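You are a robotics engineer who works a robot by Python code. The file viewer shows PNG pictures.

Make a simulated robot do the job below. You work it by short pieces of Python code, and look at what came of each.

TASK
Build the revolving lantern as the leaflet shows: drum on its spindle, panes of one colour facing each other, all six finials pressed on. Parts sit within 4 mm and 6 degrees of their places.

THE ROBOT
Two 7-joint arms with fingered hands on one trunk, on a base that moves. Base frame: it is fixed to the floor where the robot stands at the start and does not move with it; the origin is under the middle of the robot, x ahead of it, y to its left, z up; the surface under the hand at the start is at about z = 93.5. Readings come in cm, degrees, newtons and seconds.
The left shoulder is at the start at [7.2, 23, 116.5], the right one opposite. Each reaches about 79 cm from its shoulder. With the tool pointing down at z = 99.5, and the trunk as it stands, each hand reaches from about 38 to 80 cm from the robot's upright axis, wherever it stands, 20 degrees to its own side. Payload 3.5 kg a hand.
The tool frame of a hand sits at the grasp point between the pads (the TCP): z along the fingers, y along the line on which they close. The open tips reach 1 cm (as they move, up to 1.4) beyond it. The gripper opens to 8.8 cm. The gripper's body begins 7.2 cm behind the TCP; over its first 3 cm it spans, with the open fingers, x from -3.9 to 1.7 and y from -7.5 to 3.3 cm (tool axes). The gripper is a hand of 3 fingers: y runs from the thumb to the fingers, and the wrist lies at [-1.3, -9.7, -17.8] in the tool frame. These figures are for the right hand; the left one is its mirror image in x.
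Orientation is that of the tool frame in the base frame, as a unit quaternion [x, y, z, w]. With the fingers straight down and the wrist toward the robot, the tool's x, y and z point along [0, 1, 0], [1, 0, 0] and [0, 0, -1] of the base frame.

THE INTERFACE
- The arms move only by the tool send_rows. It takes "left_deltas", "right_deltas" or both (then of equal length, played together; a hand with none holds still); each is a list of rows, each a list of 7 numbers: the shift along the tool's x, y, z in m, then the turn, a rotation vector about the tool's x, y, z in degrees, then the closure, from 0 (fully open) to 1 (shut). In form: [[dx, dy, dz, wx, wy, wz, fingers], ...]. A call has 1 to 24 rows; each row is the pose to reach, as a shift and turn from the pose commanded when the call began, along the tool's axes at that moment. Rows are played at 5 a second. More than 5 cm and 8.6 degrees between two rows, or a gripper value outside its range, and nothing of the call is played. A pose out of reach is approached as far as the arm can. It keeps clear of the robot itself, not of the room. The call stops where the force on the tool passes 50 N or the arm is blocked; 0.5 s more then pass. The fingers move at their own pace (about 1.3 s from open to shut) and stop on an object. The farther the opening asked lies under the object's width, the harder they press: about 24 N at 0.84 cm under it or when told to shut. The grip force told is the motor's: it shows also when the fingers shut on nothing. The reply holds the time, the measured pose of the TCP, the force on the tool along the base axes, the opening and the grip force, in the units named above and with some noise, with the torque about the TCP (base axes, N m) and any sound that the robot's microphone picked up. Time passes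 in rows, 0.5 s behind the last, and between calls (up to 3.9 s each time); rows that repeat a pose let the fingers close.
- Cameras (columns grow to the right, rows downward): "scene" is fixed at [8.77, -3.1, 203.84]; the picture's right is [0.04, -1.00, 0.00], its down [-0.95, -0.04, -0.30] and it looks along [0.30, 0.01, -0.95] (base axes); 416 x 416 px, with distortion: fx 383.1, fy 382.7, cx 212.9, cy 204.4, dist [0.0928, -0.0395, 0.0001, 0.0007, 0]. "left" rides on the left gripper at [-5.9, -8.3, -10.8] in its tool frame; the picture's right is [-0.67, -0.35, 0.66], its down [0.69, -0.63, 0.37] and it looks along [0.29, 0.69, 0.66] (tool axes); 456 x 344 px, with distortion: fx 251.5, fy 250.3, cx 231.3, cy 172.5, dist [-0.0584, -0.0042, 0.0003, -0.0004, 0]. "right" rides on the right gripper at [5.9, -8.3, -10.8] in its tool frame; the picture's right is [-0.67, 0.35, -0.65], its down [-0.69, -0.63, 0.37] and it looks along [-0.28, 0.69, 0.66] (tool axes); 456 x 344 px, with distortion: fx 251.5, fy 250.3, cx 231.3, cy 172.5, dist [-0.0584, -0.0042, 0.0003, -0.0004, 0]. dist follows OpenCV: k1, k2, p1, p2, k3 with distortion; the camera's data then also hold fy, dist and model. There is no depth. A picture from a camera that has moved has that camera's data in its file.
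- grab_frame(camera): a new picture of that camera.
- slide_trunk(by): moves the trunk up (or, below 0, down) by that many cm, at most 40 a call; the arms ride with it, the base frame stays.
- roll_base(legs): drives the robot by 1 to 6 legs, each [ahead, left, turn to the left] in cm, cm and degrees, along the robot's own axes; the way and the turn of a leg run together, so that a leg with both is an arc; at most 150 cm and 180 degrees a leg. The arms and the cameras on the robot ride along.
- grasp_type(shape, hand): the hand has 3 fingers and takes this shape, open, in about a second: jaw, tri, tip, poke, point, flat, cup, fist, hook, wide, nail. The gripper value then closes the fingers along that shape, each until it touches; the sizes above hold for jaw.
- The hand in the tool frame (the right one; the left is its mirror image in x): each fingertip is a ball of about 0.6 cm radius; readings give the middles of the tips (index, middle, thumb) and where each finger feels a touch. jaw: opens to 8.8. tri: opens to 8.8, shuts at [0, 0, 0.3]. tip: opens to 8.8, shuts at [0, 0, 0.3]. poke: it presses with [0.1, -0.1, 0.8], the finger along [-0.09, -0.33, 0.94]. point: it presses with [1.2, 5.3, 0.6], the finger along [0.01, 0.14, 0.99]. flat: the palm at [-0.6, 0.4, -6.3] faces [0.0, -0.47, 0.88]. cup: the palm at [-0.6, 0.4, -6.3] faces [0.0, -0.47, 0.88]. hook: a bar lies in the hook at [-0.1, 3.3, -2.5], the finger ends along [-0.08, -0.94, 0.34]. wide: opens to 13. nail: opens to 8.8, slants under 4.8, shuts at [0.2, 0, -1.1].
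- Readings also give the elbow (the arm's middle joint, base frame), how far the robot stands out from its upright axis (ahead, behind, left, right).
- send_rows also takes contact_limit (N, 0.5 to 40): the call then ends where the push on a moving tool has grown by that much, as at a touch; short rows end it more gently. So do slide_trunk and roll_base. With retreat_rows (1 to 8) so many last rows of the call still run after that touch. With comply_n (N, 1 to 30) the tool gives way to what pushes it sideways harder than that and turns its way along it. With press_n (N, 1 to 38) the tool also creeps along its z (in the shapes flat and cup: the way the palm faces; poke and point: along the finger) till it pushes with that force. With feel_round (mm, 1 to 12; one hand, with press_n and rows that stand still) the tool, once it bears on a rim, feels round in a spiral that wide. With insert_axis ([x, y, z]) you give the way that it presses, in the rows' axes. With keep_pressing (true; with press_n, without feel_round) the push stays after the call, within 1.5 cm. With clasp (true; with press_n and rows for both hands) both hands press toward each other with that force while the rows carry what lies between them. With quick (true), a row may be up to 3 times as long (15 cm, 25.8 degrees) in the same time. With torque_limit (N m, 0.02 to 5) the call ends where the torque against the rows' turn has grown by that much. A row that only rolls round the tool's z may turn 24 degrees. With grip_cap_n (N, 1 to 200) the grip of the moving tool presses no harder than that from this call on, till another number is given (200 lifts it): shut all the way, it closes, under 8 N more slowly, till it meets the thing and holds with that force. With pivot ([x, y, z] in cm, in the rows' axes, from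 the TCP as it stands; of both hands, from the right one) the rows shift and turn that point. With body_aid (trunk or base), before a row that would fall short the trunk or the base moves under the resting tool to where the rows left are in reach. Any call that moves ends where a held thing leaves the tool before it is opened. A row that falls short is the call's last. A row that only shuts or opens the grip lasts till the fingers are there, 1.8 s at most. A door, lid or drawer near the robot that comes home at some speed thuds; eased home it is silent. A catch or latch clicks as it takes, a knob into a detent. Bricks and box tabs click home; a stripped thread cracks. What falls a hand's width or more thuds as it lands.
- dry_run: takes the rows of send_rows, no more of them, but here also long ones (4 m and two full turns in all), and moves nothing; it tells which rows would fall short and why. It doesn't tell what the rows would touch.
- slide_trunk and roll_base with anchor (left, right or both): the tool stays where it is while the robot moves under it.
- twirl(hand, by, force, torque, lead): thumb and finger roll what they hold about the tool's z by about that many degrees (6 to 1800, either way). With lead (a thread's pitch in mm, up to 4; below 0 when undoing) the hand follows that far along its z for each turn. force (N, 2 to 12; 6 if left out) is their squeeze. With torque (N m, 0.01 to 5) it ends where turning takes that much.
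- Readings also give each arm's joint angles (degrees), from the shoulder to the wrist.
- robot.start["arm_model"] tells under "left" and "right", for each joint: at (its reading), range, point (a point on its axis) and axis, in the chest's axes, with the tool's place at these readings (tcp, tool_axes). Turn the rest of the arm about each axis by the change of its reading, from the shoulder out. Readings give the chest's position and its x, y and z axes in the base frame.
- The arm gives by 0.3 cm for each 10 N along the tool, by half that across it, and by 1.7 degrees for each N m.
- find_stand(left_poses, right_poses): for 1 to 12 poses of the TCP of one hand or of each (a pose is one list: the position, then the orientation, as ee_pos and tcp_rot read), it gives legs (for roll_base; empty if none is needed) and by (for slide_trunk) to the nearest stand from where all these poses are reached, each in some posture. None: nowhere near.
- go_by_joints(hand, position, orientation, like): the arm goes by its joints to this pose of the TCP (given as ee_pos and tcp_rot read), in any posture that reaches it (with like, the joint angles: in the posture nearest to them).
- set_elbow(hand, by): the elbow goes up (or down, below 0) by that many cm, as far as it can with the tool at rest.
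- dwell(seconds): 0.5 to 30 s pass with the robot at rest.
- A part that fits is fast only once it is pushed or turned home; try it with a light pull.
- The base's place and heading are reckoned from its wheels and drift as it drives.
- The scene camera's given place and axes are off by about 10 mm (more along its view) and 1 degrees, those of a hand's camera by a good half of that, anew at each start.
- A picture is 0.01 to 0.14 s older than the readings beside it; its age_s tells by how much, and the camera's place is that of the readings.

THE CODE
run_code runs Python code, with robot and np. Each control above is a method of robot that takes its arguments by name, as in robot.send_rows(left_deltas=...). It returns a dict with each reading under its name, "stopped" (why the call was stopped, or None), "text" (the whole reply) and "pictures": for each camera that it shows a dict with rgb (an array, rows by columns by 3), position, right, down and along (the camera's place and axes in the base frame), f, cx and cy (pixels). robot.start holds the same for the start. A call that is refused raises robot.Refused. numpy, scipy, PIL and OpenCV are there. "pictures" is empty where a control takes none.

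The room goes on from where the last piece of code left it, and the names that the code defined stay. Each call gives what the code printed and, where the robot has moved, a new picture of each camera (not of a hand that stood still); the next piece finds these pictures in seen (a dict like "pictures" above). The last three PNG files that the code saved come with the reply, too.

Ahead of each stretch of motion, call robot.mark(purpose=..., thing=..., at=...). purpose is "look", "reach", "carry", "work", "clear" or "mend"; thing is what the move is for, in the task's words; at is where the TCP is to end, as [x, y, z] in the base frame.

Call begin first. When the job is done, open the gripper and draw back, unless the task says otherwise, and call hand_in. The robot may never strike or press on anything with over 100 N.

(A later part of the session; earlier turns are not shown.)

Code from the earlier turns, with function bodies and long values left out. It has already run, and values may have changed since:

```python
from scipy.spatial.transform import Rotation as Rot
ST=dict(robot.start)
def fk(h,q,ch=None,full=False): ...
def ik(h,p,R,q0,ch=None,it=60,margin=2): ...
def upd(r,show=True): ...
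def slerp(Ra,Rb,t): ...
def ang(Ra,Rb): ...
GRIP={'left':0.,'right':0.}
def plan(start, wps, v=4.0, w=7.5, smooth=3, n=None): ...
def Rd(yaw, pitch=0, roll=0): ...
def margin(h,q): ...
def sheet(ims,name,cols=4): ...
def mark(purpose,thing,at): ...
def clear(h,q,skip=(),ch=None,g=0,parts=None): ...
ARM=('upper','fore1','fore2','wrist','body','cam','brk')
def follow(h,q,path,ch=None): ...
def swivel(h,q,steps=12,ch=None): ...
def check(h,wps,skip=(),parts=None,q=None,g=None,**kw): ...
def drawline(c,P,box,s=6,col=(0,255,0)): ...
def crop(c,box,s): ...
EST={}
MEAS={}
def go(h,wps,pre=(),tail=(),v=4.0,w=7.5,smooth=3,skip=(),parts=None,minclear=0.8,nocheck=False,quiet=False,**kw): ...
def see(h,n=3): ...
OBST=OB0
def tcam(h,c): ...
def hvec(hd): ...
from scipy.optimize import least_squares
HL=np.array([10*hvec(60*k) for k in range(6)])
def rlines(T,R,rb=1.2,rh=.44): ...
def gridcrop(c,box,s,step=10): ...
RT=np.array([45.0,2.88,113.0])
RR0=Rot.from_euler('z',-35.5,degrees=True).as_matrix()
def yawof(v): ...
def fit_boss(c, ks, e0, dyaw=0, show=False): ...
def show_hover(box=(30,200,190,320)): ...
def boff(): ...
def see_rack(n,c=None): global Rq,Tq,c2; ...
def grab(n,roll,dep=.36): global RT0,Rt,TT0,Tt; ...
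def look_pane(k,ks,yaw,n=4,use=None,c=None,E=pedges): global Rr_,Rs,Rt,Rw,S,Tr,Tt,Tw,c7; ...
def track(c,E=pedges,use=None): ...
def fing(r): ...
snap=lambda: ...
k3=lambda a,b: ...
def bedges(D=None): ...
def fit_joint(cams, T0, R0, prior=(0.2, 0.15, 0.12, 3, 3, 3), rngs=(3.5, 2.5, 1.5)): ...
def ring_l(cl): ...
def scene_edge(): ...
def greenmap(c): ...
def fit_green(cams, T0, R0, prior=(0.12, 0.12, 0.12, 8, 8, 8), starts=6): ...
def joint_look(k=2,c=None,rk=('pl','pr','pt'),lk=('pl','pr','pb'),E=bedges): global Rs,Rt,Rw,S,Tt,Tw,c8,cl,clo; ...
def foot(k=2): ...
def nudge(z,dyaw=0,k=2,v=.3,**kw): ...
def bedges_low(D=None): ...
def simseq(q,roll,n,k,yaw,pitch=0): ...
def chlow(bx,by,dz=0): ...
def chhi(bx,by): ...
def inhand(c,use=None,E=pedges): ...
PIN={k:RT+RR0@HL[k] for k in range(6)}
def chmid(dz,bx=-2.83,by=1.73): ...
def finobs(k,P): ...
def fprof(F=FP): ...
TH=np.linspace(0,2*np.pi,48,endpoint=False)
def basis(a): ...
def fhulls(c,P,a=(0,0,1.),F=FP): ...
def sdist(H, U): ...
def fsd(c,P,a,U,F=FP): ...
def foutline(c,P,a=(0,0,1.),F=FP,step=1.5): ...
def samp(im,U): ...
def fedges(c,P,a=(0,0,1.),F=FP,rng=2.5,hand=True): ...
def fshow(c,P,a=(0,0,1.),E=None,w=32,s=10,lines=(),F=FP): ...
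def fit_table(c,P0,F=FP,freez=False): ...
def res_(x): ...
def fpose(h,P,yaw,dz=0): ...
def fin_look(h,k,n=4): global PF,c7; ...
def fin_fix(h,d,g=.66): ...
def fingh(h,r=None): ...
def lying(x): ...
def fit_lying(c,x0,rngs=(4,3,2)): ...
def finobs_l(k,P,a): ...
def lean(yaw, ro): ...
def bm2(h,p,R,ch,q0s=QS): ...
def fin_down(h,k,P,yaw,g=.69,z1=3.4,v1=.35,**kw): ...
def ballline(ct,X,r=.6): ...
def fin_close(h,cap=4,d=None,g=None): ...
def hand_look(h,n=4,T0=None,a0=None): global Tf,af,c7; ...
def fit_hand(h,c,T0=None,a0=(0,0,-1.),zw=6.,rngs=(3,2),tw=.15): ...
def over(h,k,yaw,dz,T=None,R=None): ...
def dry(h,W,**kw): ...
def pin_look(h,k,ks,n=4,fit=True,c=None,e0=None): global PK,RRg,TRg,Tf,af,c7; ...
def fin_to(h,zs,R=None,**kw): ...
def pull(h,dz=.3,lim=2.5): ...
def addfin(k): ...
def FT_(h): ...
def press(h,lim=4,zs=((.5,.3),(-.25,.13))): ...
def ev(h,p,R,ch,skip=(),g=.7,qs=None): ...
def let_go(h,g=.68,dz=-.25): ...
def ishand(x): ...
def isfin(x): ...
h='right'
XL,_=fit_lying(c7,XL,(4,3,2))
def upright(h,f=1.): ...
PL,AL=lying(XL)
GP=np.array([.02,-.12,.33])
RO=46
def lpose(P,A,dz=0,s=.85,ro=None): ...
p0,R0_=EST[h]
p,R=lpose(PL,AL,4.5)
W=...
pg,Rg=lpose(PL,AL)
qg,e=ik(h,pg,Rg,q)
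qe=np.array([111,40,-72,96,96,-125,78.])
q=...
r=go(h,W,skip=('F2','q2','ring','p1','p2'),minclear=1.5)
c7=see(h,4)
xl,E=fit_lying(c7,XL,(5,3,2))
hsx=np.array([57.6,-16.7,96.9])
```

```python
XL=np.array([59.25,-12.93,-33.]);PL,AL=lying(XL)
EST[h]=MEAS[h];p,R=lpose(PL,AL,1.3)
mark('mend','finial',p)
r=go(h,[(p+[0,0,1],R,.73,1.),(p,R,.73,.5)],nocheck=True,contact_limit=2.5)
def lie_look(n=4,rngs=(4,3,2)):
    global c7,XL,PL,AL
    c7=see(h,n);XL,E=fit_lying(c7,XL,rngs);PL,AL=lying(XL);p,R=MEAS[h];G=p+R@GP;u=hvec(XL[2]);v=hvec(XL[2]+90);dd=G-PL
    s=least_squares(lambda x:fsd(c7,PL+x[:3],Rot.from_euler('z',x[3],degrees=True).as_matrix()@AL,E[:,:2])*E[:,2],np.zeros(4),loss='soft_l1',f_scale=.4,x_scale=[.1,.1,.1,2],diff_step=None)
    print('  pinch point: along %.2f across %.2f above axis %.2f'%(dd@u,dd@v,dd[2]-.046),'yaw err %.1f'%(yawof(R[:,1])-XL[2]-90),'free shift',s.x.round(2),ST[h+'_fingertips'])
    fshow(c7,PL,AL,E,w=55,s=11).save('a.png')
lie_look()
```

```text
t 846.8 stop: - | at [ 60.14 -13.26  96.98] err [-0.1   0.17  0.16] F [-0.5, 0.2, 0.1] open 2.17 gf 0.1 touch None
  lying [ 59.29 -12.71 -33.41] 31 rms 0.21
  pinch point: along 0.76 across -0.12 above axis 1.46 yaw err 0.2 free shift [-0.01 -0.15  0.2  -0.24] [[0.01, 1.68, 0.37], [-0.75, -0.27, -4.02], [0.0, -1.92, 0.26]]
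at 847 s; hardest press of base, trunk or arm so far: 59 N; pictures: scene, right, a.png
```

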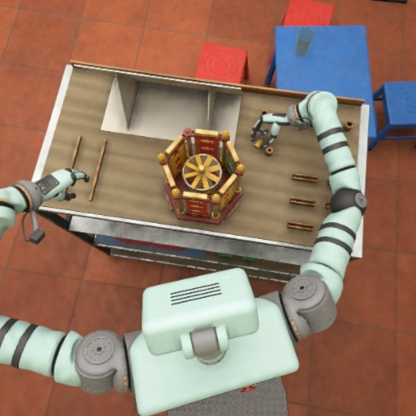

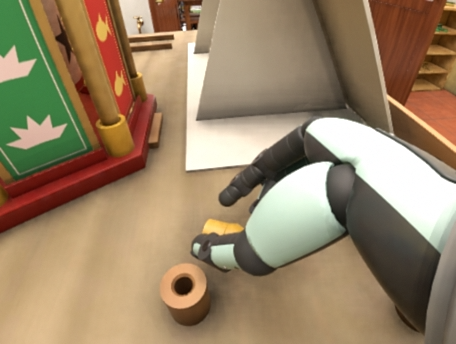

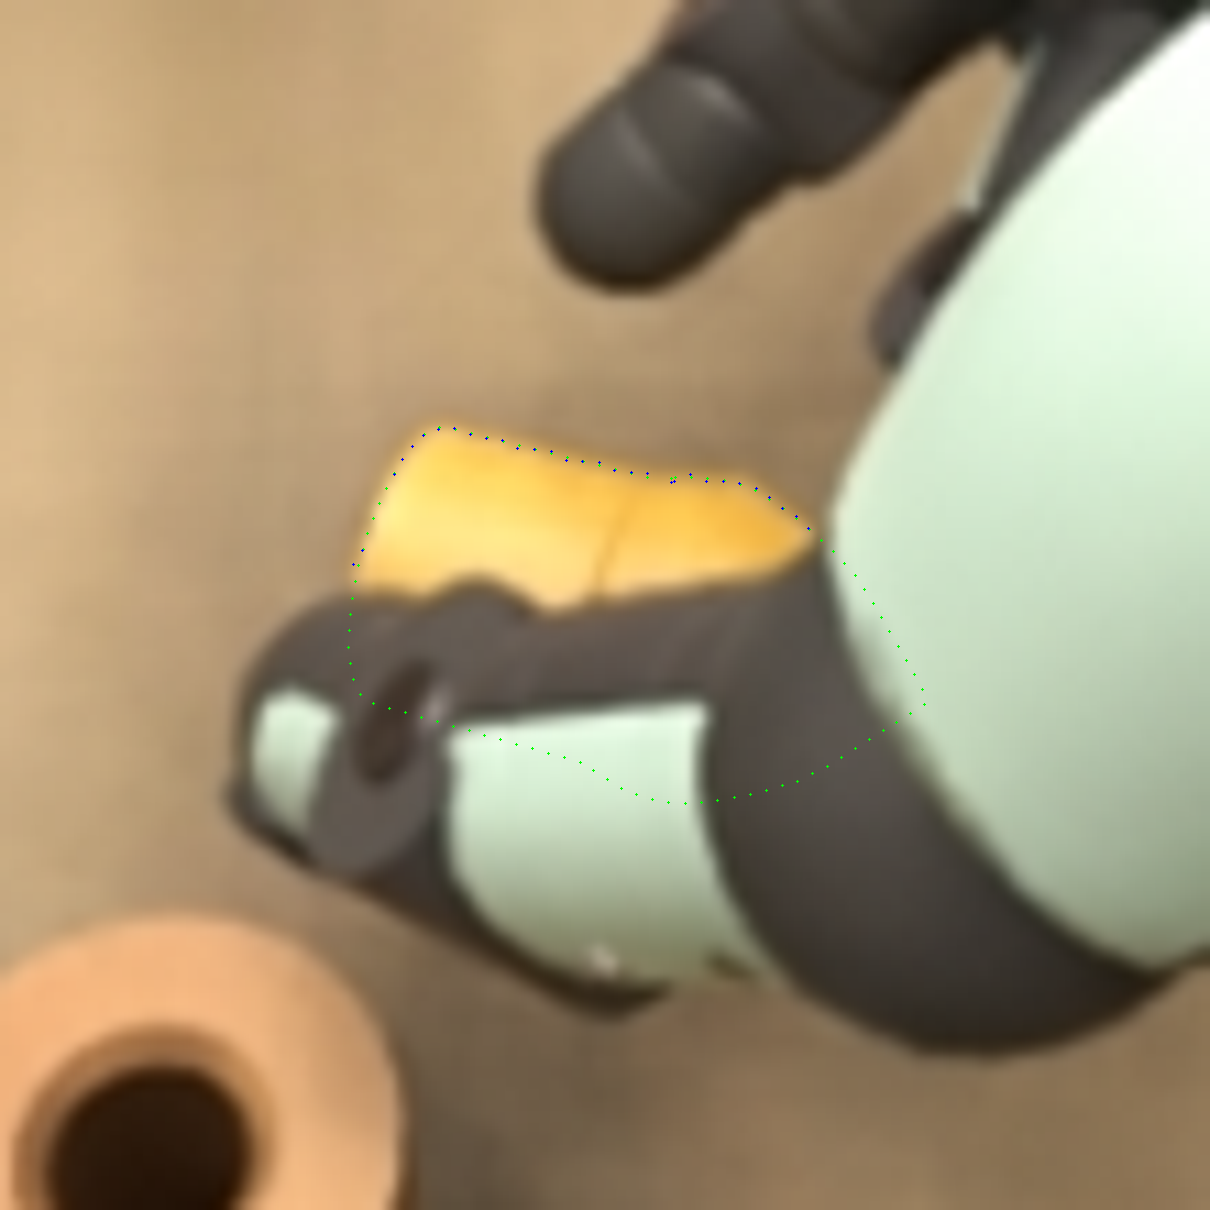

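```python
EST[h]=MEAS[h];p,R=MEAS[h];p=p+[0,0,-1.38]+.05*hvec(XL[2])+.03*hvec(XL[2]+90)
mark('mend','finial',p)
r=go(h,[(p,R,.73,.3)],nocheck=True,contact_limit=2.5,smooth=2,tail=(.73,.73));print(r.get('right_mean force'))
lie_look()
```

```text
t 848.6 stop: - | at [ 60.39 -13.3   95.55] err [ 0.2  -0.04 -0.05] F [-0.4, 0.2, -0.7] open 2.17 gf 0.1 touch None
[-0.91, -0.09, -0.32]
  lying [ 59.42 -12.8  -33.08] 53 rms 0.42
  pinch point: along 0.84 across -0.01 above axis 0.02 yaw err -0.2 free shift [ 0.   -0.05  0.06 -0.36] [[0.01, 1.68, 0.37], [-0.75, -0.27, -4.02], [0.0, -1.92, 0.26]]
at 849 s; hardest press of base, trunk or arm so far: 59 N; pictures: scene, right, a.png
```

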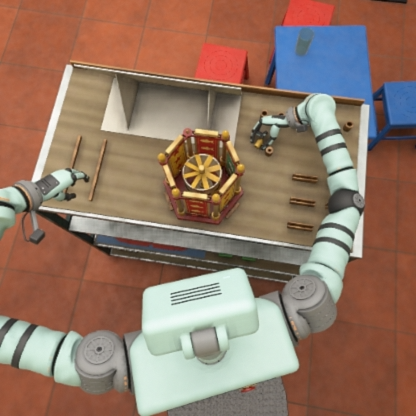

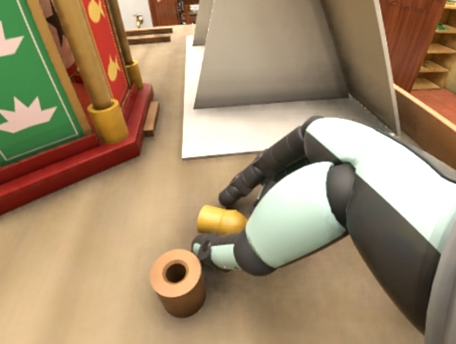

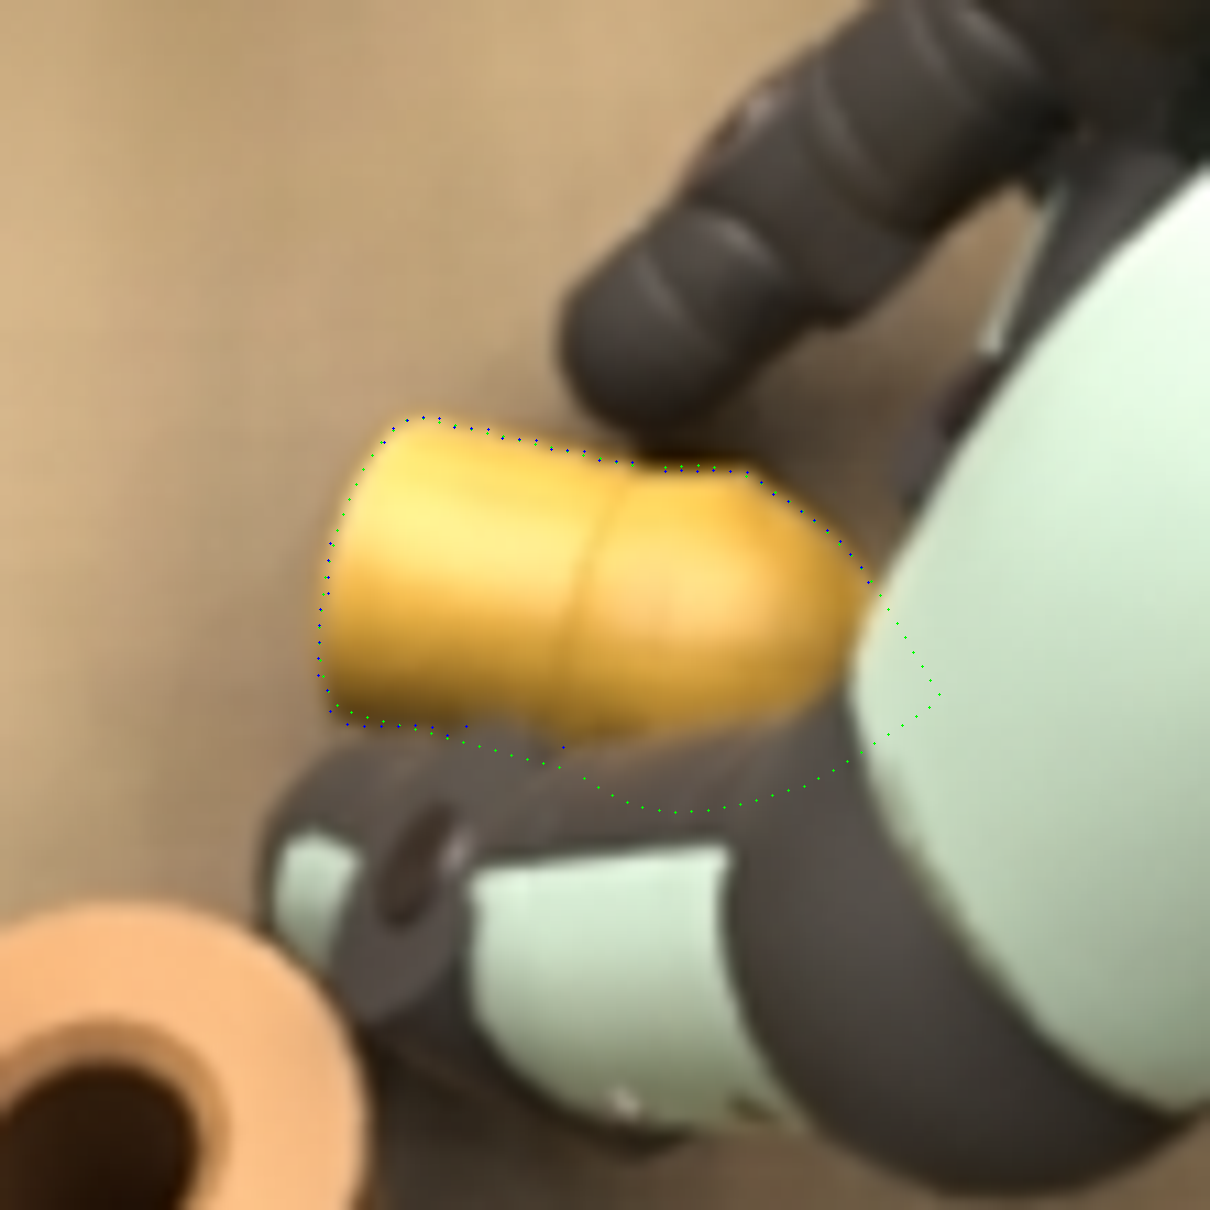

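```python
p,R=MEAS[h];Tf=R.T@(PL-p);af=R.T@AL;print(Tf,af)
def fit_any(h,c,T0,a0,rngs=(3,2),tw=.12,sw=0):
    ct=tcam(h,c);ft=np.array(ST[h+'_fingertips']);mid=(ft[0]+ft[2])/2;a0,u,v=basis(a0);x=np.r_[T0,0,0]
    A=lambda x:(a0+x[3]*u+x[4]*v)/np.linalg.norm(a0+x[3]*u+x[4]*v)
    def pri(x):
        a=A(x);d=mid-x[:3];s=d@a;w=np.cross(a,[0,1.,0]);w/=np.linalg.norm(w);return np.r_[(d-s*a)[1]*14,(d@w)*6,np.degrees(x[3:])*tw]
    for rng in rngs:
        E=fedges(ct,x[:3],A(x),rng=rng)
        s=least_squares(lambda x:np.r_[fsd(ct,x[:3],A(x),E[:,:2])*E[:,2],pri(x)],x,loss='soft_l1',f_scale=.6,x_scale=.1);x=s.x
    a=A(x);pr=pri(x)
    print('  in hand',x[:3].round(2),'roll %.1f skew %.1f'%(np.degrees(np.arctan2(-a[2],-a[0])),np.degrees(np.arcsin(a[1]))),'grip at %.2f off y %.2f off line %.2f'%((mid-x[:3])@a,pr[0]/14,pr[1]/6),'n',len(E),'rms %.2f'%np.sqrt(np.mean(s.fun[:-4]**2)))
    return x[:3],a,E,ct
def any_look(n=4):
    global c7,Tf,af
    c7=see(h,n);Tf,af,E,ct=fit_any(h,c7,Tf,af);fshow(ct,Tf,af,E,w=50).save('a.png')
mark('mend','finial',p)
r=upd(robot.send_rows(right_deltas=[[0,0,0,0,0,0,1.]]*2,grip_cap_n=4));GRIP[h]=1.;fingh(h,r);print(r['stopped'],r.get('right_mean force'))
any_look()
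```

```text
[ 0.56 -0.11  0.98] [-0.66  0.   -0.75]
   849.7 open 1.18 gf 4.6 [[0.04, 0.99, 0.35], [-0.7, -0.29, -4.38], [-0.04, -1.56, 0.32]] [[0.09, 0.71, 0.43], None, [0.09, -0.97, 0.27]]
None [0.07, 0.15, 0.36]
  in hand [ 0.64 -0.18  0.77] roll 47.4 skew -0.6 grip at 0.76 off y -0.09 off line -0.18 n 43 rms 0.26
at 850 s; hardest press of base, trunk or arm so far: 59 N; pictures: scene, right, a.png
```

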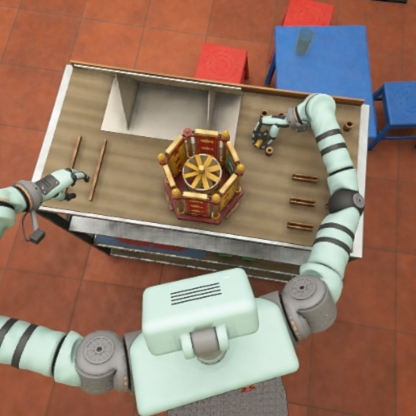

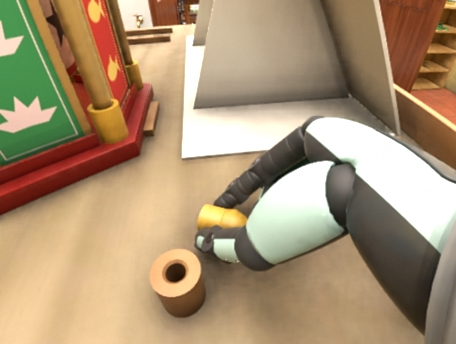

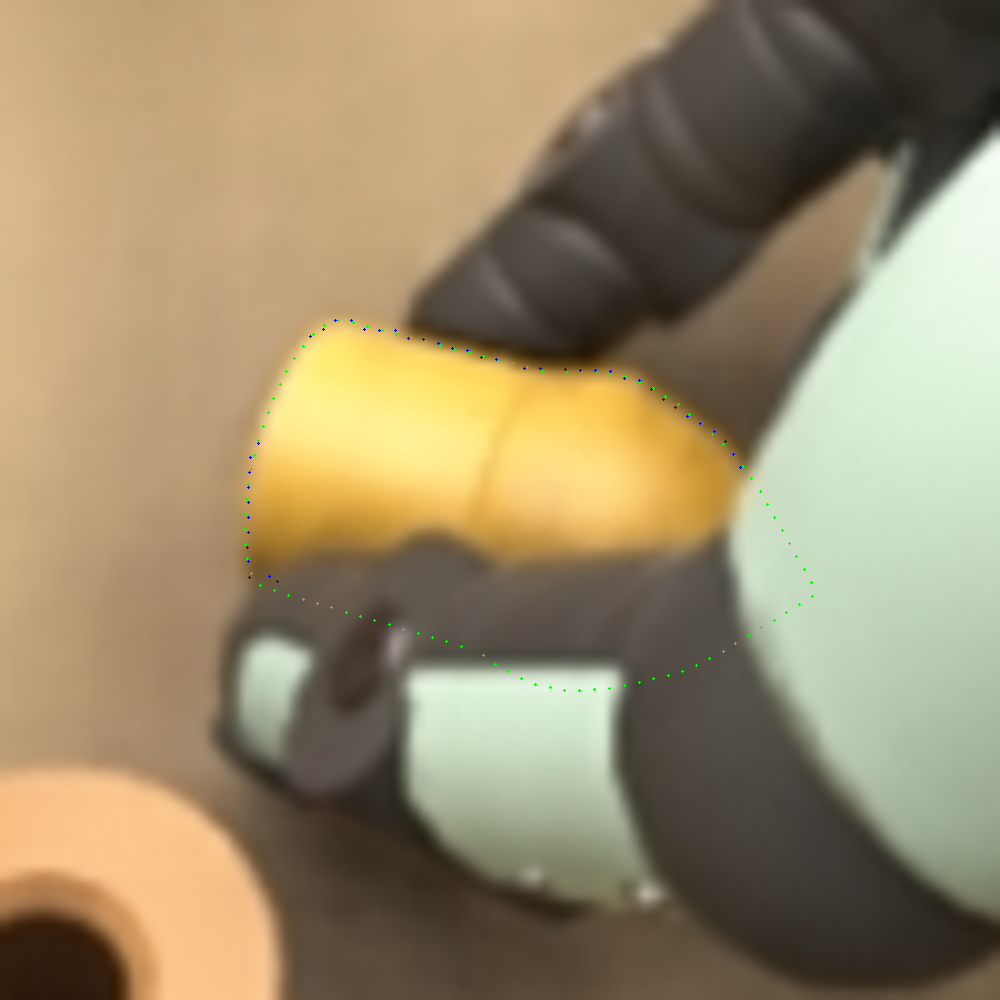

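```python
p0,R0_=EST[h];mark('mend','finial',PIN[1]+[0,0,3.3]);cA=c7
r=go(h,[(p0+[0,0,.6],R0_,1.,.2),(p0+[.2,.3,1.8],R0_,1.,.5)],nocheck=True);fingh(h,r)
any_look();sheet([crop(cA,(180,170,280,270),9),crop(c7,(180,170,280,270),9)],'b.png',2)
```

```text
t 851.6 stop: - | at [ 60.54 -13.11  97.21] err [ 0.07 -0.13 -0.17] F [-0.6, 0.7, 0.1] open 1.07 gf 4.2 touch [[-0.06, 0.74, 0.38], None, [-0.05, -1.02, 0.3]]
   851.6 open 1.07 gf 4.2 [[0.1, 1.0, 0.3], [-0.7, -0.24, -4.6], [-0.04, -1.56, 0.32]] [[-0.06, 0.74, 0.38], None, [-0.05, -1.02, 0.3]]
  in hand [ 0.6  -0.16  0.82] roll 47.6 skew -1.8 grip at 0.77 off y -0.10 off line -0.08 n 43 rms 0.27
at 852 s; hardest press of base, trunk or arm so far: 59 N; pictures: scene, right, a.png, b.png
```

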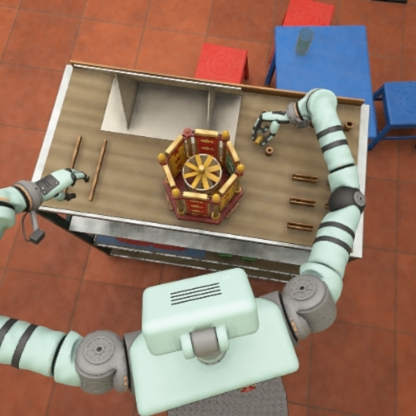

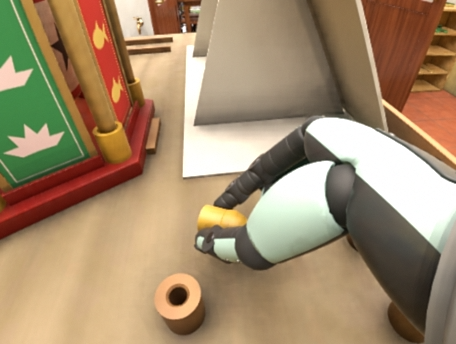

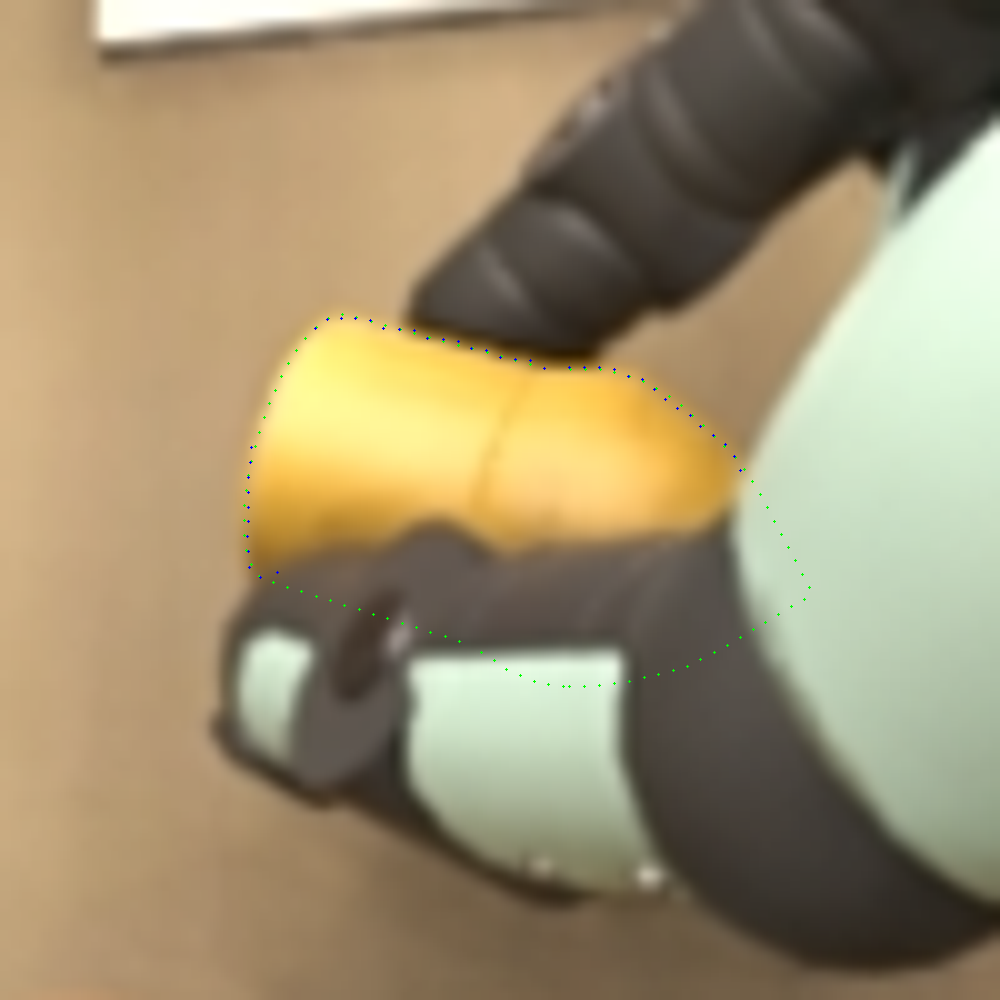

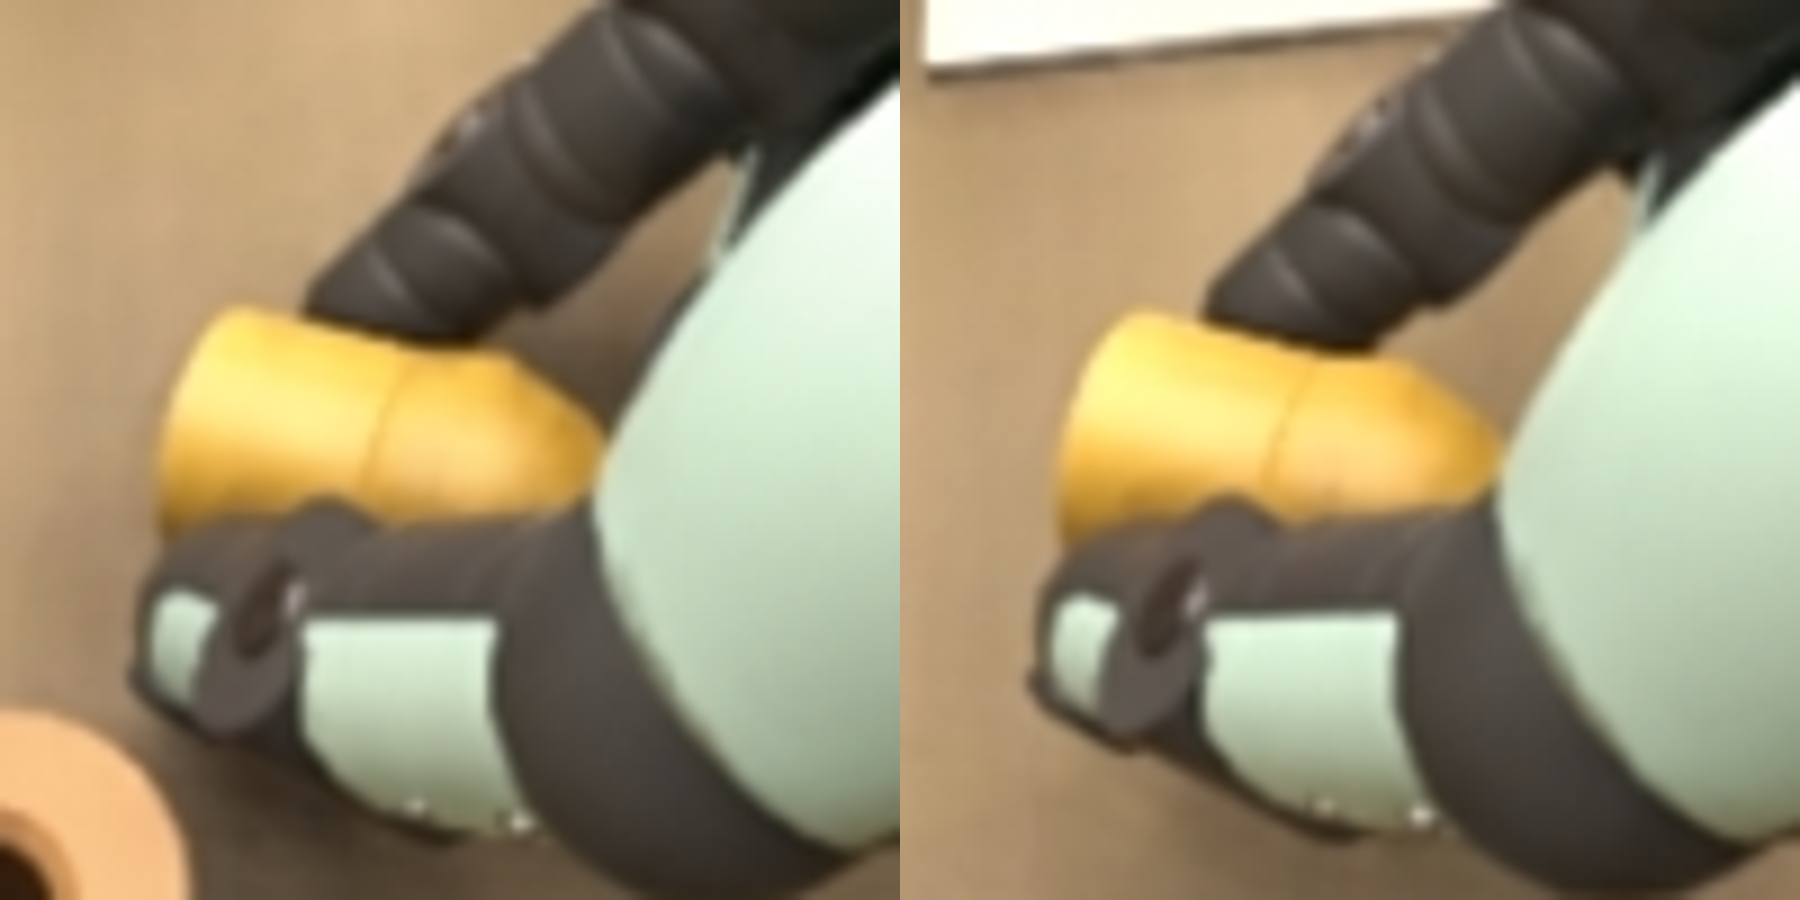

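```python
OBST.pop('f0')
def Rplace(yaw):
    R=lean(yaw,42);a=R@af;w=np.cross(a,[0,0,1.]);return Rot.from_rotvec(w/np.linalg.norm(w)*np.arccos(a[2])).as_matrix()@R
p0,R0_=EST[h];R2=Rplace(34);p2=PIN[1]+[0,0,2.4]-R2@Tf
W=[(p0+[0,0,5],R0_,1.,1.5),(np.r_[58.5,-13.5,112.],slerp(R0_,R2,.25),1.,2.5),(np.r_[55,-10,121.],slerp(R0_,R2,.5),1.,2.5),(np.r_[53,2,121.5],slerp(R0_,R2,.85),1.,2.5),(p2+[0,0,2.5],R2,1.,2.),(p2,R2,1.,.8)]
q,_,_=check(h,W,skip=('hs',),w=6);check(h,W,parts=ARM,skip=('c1',),w=6);dry(h,W,w=6)
mark('mend','finial',PIN[1]+[0,0,3.3])
r=go(h,W[:3],skip=('hs',),w=6);fingh(h,r);print(r[h+'_joint angles'],r[h+'_elbow'])
any_look()
q,_,_=check(h,W[3:]+[(p2-[0,0,2.4],R2,1.)],parts=ARM,w=6)
```

```text
check right rows 25 ikerr 0.02 margin 12 dq 6 clear (np.float64(1.3), 'fing2', 'q1') q [ 114.   36.  -71.   87.  105. -133.   84.] elbow [ 40. -17. 126.]
check right rows 25 ikerr 0.02 margin 12 dq 6 clear (np.float64(4.5), 'body', 'c0') q [ 114.   36.  -71.   87.  105. -133.   84.] elbow [ 40. -17. 126.]
every row is in reach
right fingertips at the last pose, as now bent (base frame): [[55.0, 7.5, 116.2], [52.5, 9.1, 120.4], [52.9, 6.1, 116.4]]
plan 14 rows, clear (np.float64(2.9), 'fing', 'stand') margin 12 dq 5
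 t 855.0 stop: - | at [ 55.16 -10.28 121.12] err [ 0.16 -0.28  0.12] F [-0.6, -0.1, -0.2] open 1.11 gf 3.9 touch [[0.02, 0.66, 0.44], None, [0.11, -0.89, 0.18]]
   855.0 open 1.11 gf 3.9 [[0.07, 1.13, 0.39], [-0.7, -0.24, -4.6], [0.0, -1.43, 0.18]] [[0.02, 0.66, 0.44], None, [0.11, -0.89, 0.18]]
[93.6, 70.4, -38.6, 89.4, 133.7, -117.2, 55.8] [38.3, -36.74, 122.49]
  in hand [ 0.65 -0.16  0.78] roll 46.9 skew 2.1 grip at 0.78 off y -0.02 off line -0.11 n 48 rms 0.39
check right rows 15 ikerr 0.02 margin 29 dq 4 clear (np.float64(2.5), 'cam', 'p2') q [ 111.   36.  -71.   90.  103. -133.   86.] elbow [ 41. -17. 125.]
at 855 s; hardest press of base, trunk or arm so far: 59 N; pictures: scene, right, a.png
```

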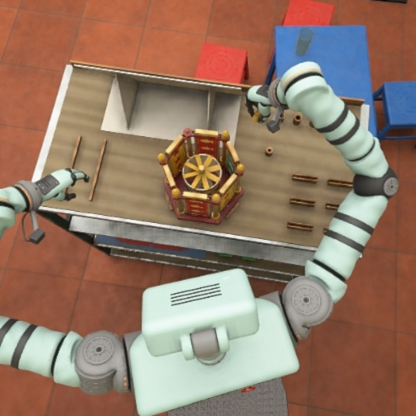

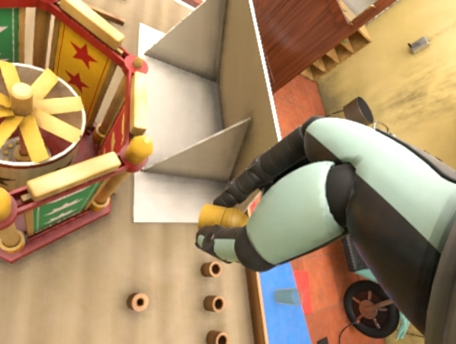

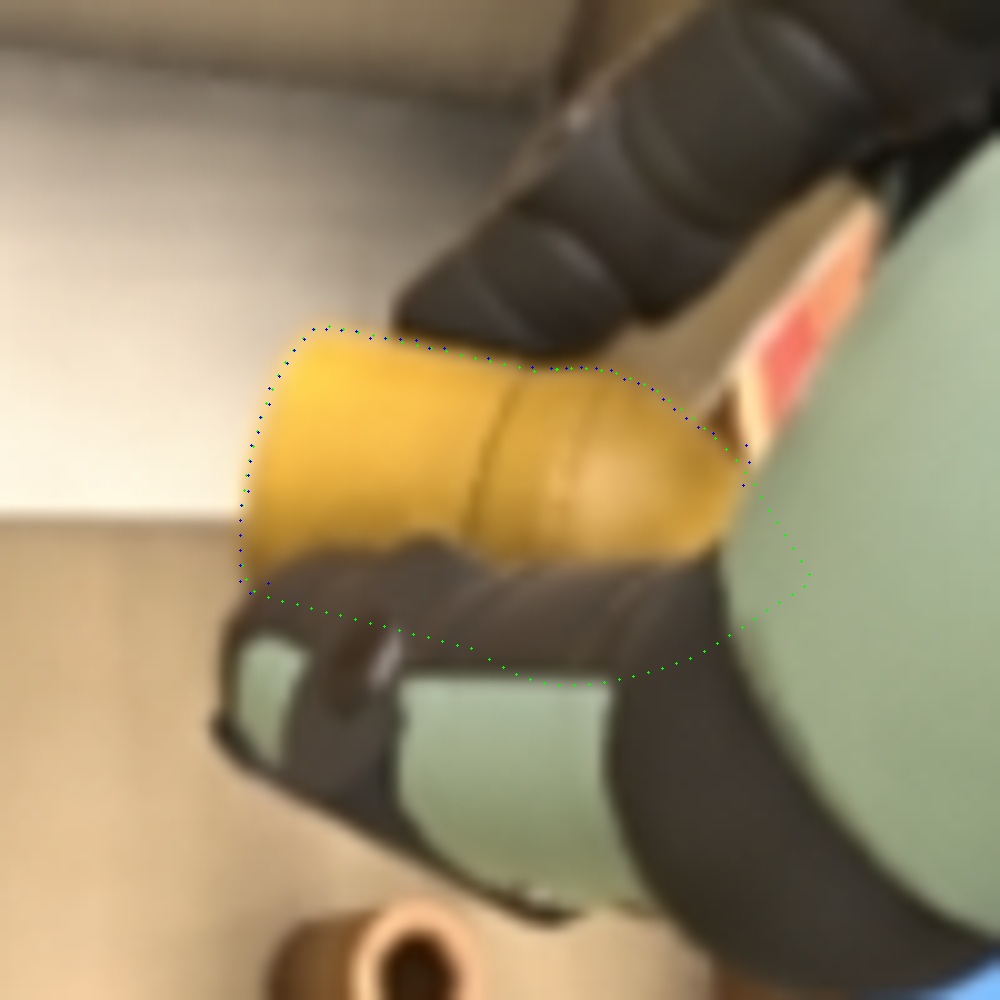

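```python
p0,R0_=EST[h];R2=Rplace(35);p2=PIN[1]+[.05,-.1,2.5]-R2@Tf
W=[(np.r_[53,2,121.5],slerp(R0_,R2,.7),1.,2.5),(p2+[0,0,2.5],R2,1.,2.),(p2,R2,1.,.8)]
mark('mend','finial',p2)
r=go(h,W,w=6);fingh(h,r);print(r[h+'_joint angles'],r[h+'_elbow'],ang(R2,MEAS[h][1]),r['hardest press of base, trunk or arm so far'])
any_look();p,R=MEAS[h];print('base-pin',(p+R@Tf-PIN[1]).round(2),'lean',np.degrees(R@af)[:2].round(1))
vis=[l for l in rlines(RT,RR0) if np.all((l-c7['position'])@c7['along']>.6*np.linalg.norm(l-c7['position'],axis=1))]
drawline(c7,vis+[np.array([PIN[k],PIN[k]+[0,0,z]]) for k,z in((1,1.35),(2,3.1),(0,3.1))],(0,0,300,344),5).save('b.png')
cl=see('left',4);crop(cl,(205,10,345,150),8).save('c.png')
```

```text
plan 14 rows, clear (np.float64(1.5), 'fing2', 'q1') margin 30 dq 4
 t 858.9 stop: - | at [ 54.09   6.89 116.61] err [-0.13 -0.15  0.09] F [0.1, 0.8, 1.6] open 1.11 gf 4.1 touch [[0.1, 0.75, 0.41], None, [0.13, -0.86, 0.16]]
   858.9 open 1.11 gf 4.1 [[0.07, 1.13, 0.39], [-0.7, -0.24, -4.6], [0.0, -1.43, 0.18]] [[0.1, 0.75, 0.41], None, [0.13, -0.86, 0.16]]
[114.6, 38.7, -71.3, 92.3, 103.1, -133.1, 86.4] [40.6, -18.55, 126.24] 0.1251005086816128 59 N
  in hand [ 0.68 -0.17  0.79] roll 45.6 skew 3.6 grip at 0.81 off y -0.03 off line -0.10 n 49 rms 0.42
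base-pin [-0.09 -0.25  2.56] lean [ 2.  -0.4]
at 859 s; hardest press of base, trunk or arm so far: 59 N; pictures: scene, right, a.png, b.png, c.png
```

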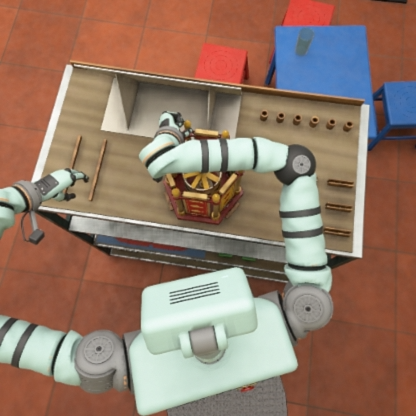

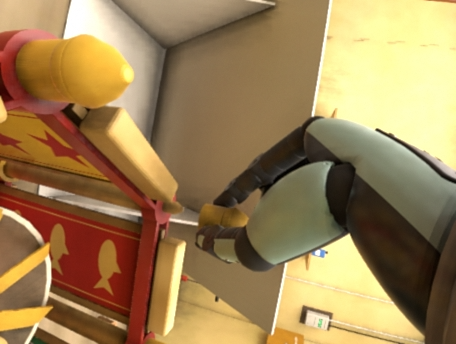

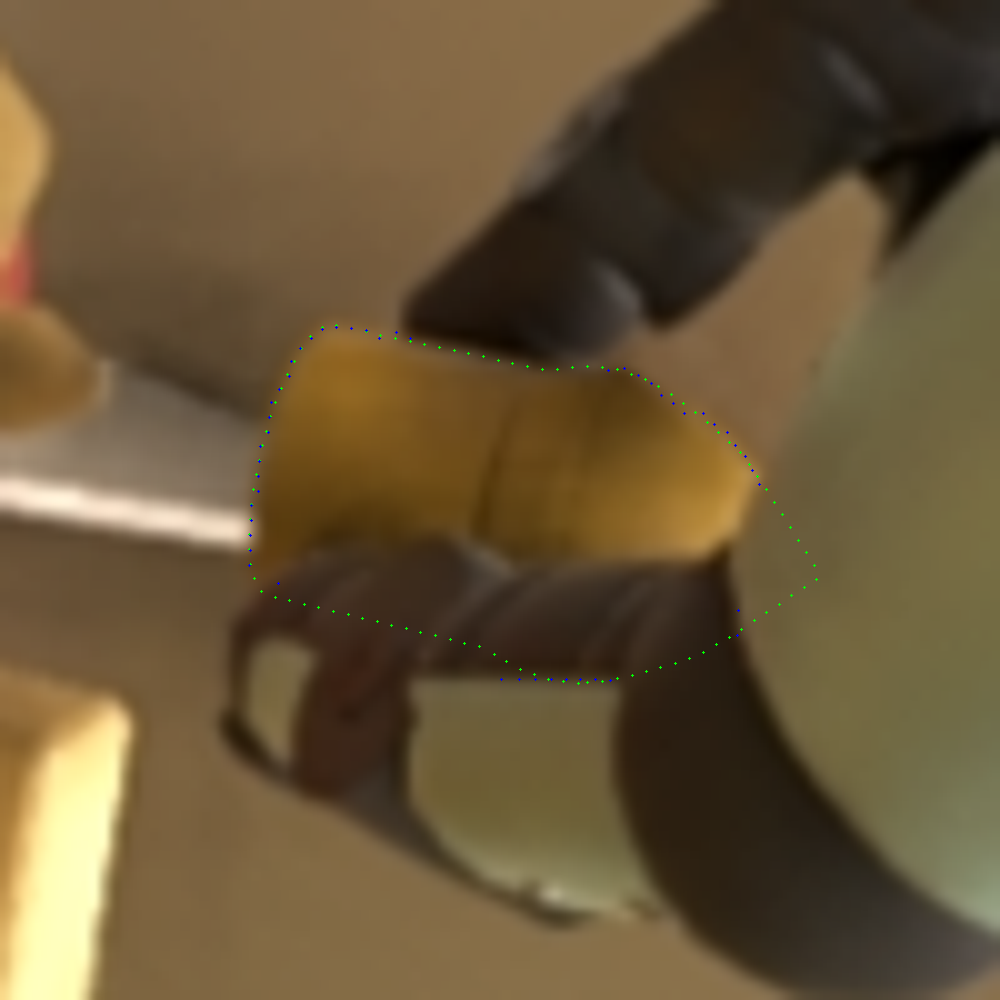

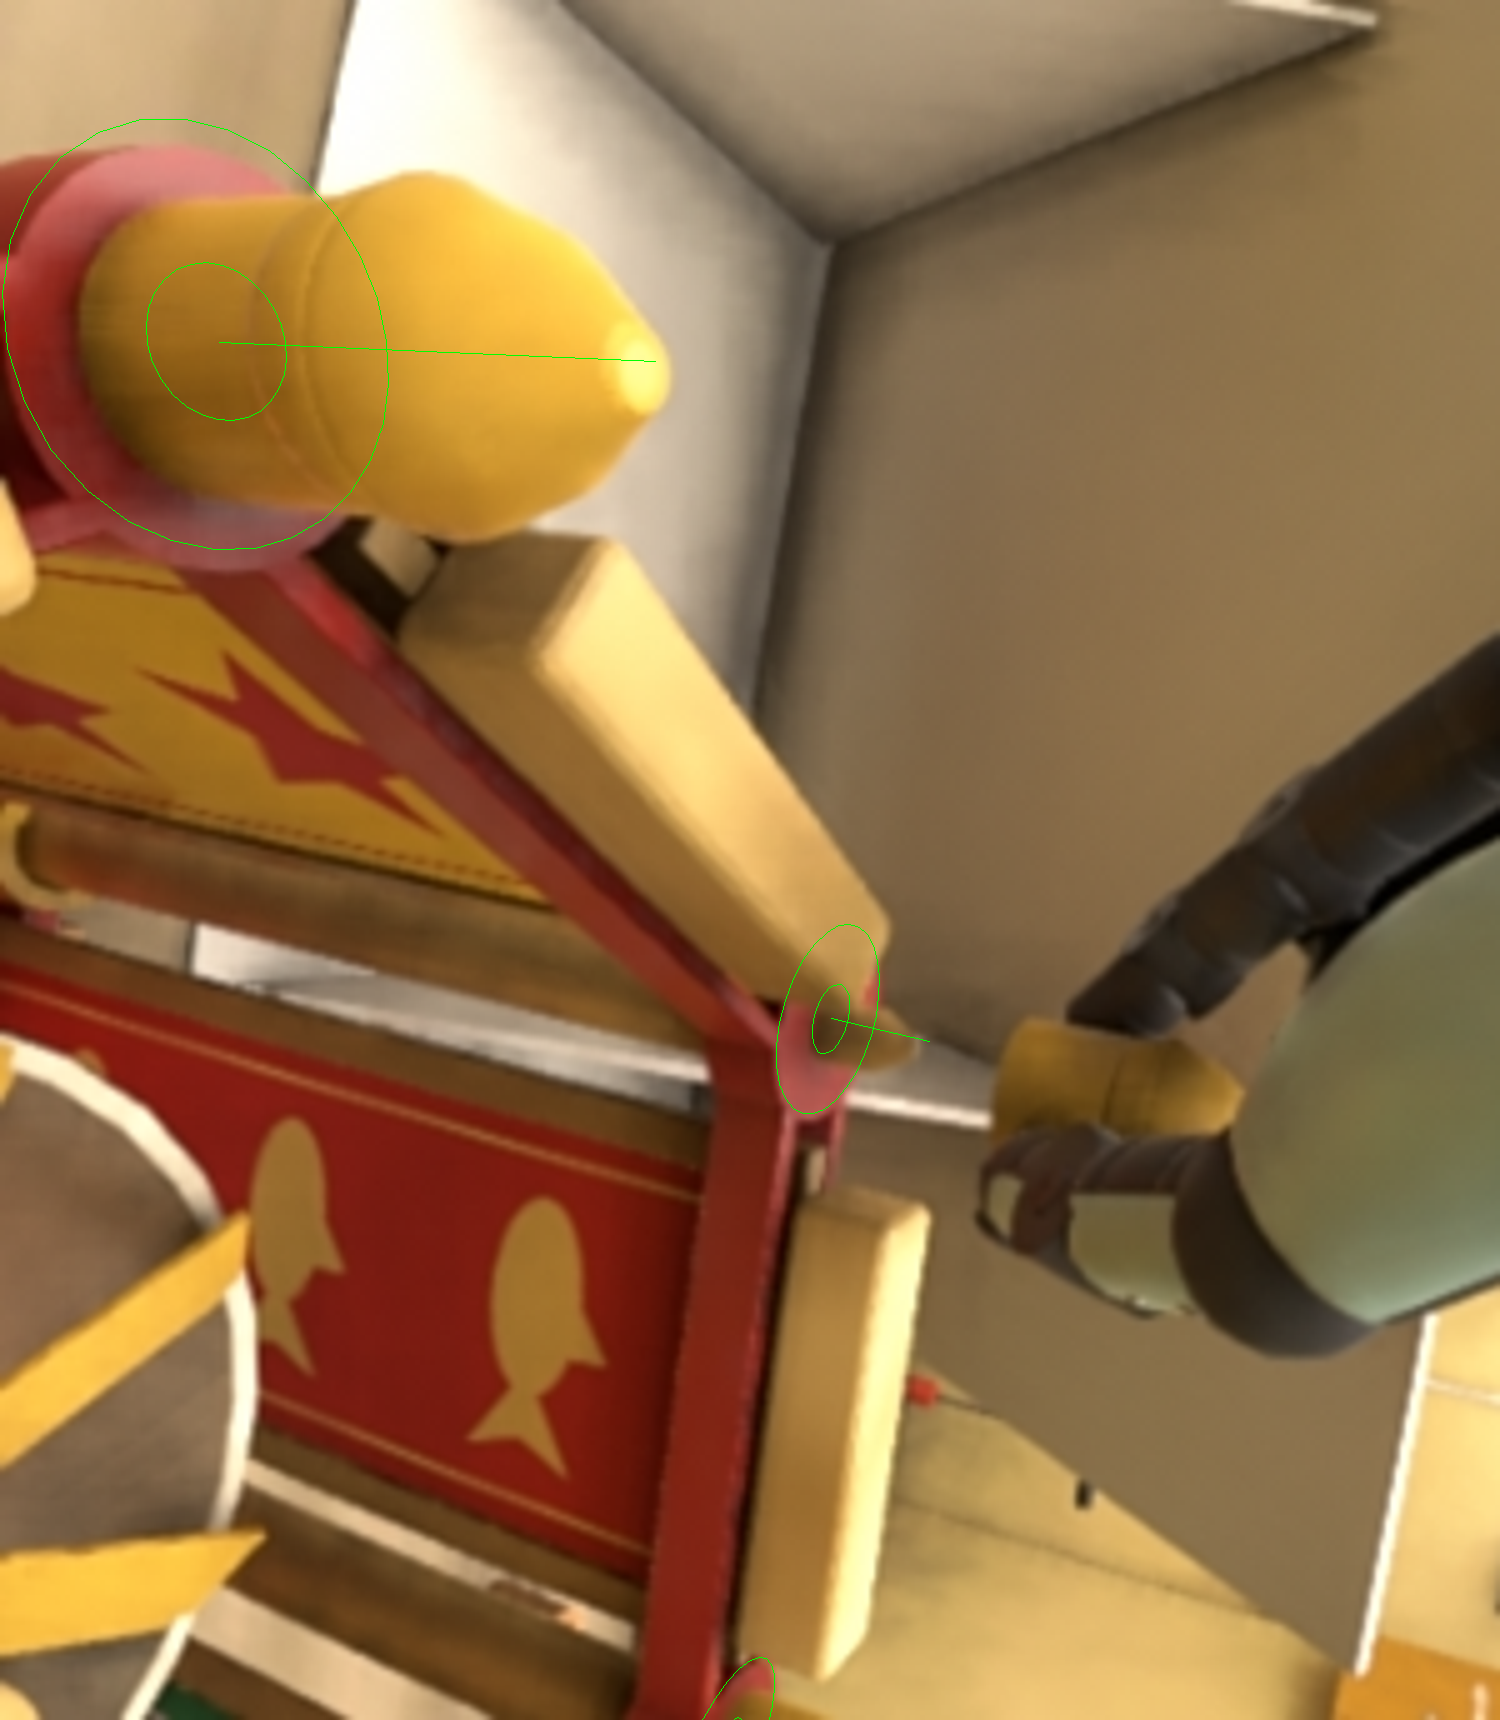

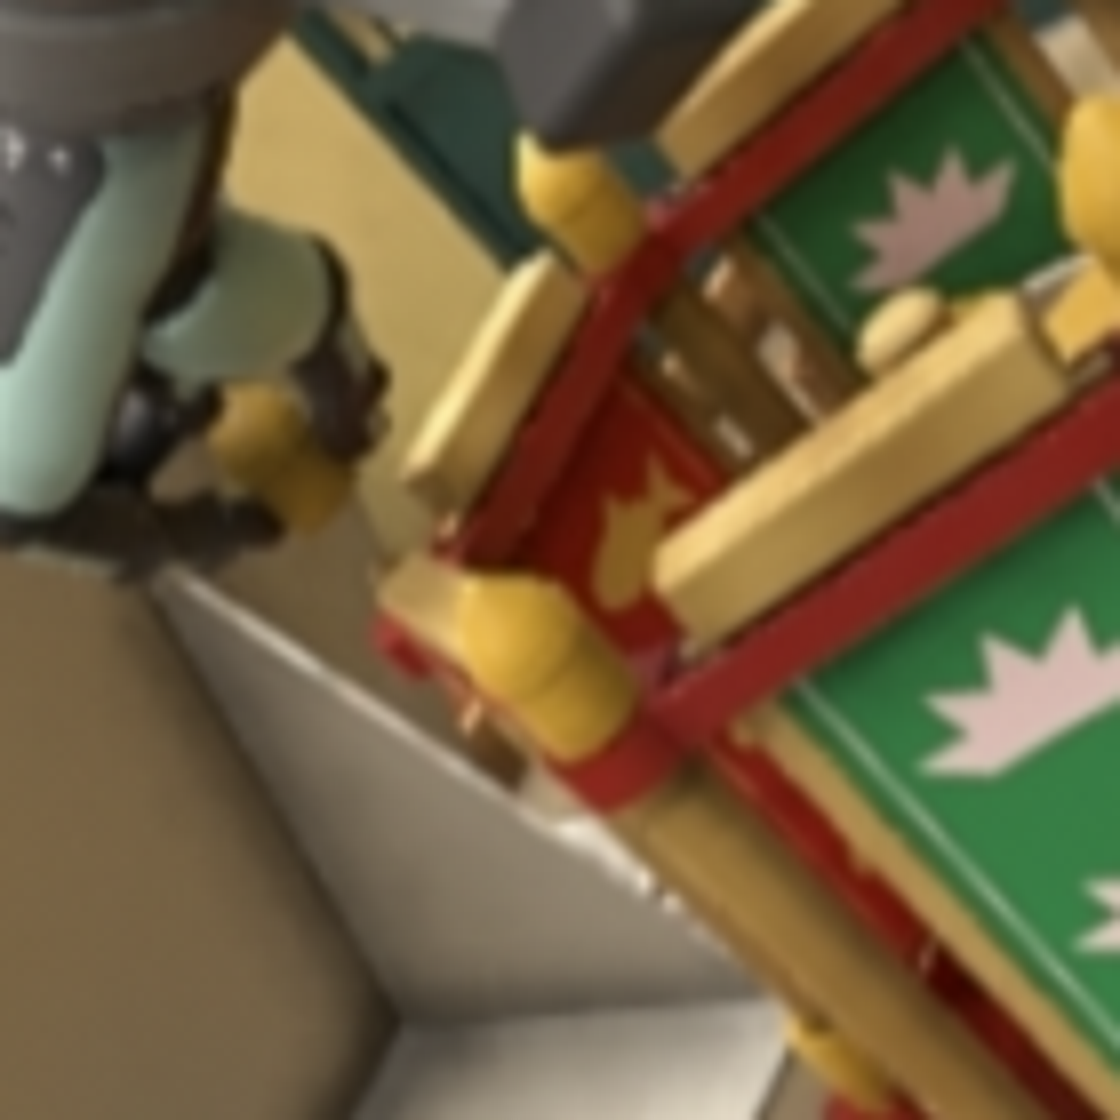

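```python
c7=see(h,8)
E2=None;X=PIN[2]+[0,-.1,0];x=np.r_[X,0,0]
for rng in(7,4,2.5):
    E2=fedges(c7,x[:3],(x[3],x[4],1),rng=rng,hand=False);s=least_squares(lambda x:np.r_[fsd(c7,x[:3],(x[3],x[4],1),E2[:,:2])*E2[:,2],np.degrees(x[3:])*.5],x,loss='soft_l1',f_scale=.6,x_scale=.1);x=s.x
print('finial2 e',(x[:3]-PIN[2]).round(2),np.degrees(x[3:]).round(1),len(E2));XF2=x.copy()
for ks in([2],[2,1]):
    T,R,s=fit_boss(c7,ks,np.array([0,-.1,0]),.2);print(ks,(T+R@HL[2]-PIN[2]).round(2),(T+R@HL[1]-PIN[1]).round(2),round(s))
fshow(c7,x[:3],(x[3],x[4],1),E2,w=68,s=8,lines=rlines(T,R)[4:6]).save('a.png')
gridcrop(c7,(145,180,215,240),22,step=5).save('b.png')
```

```text
finial2 e [-0.1  -0.09  0.18] [-1.5 -0.3] 195
[2] [-0.43 -0.06  0.01] [-0.41 -0.03  0.01] 93
[2, 1] [ 0.05 -0.12 -0.01] [ 0.06 -0.11 -0.01] 93
at 859 s; hardest press of base, trunk or arm so far: 59 N; pictures: a.png, b.png
```

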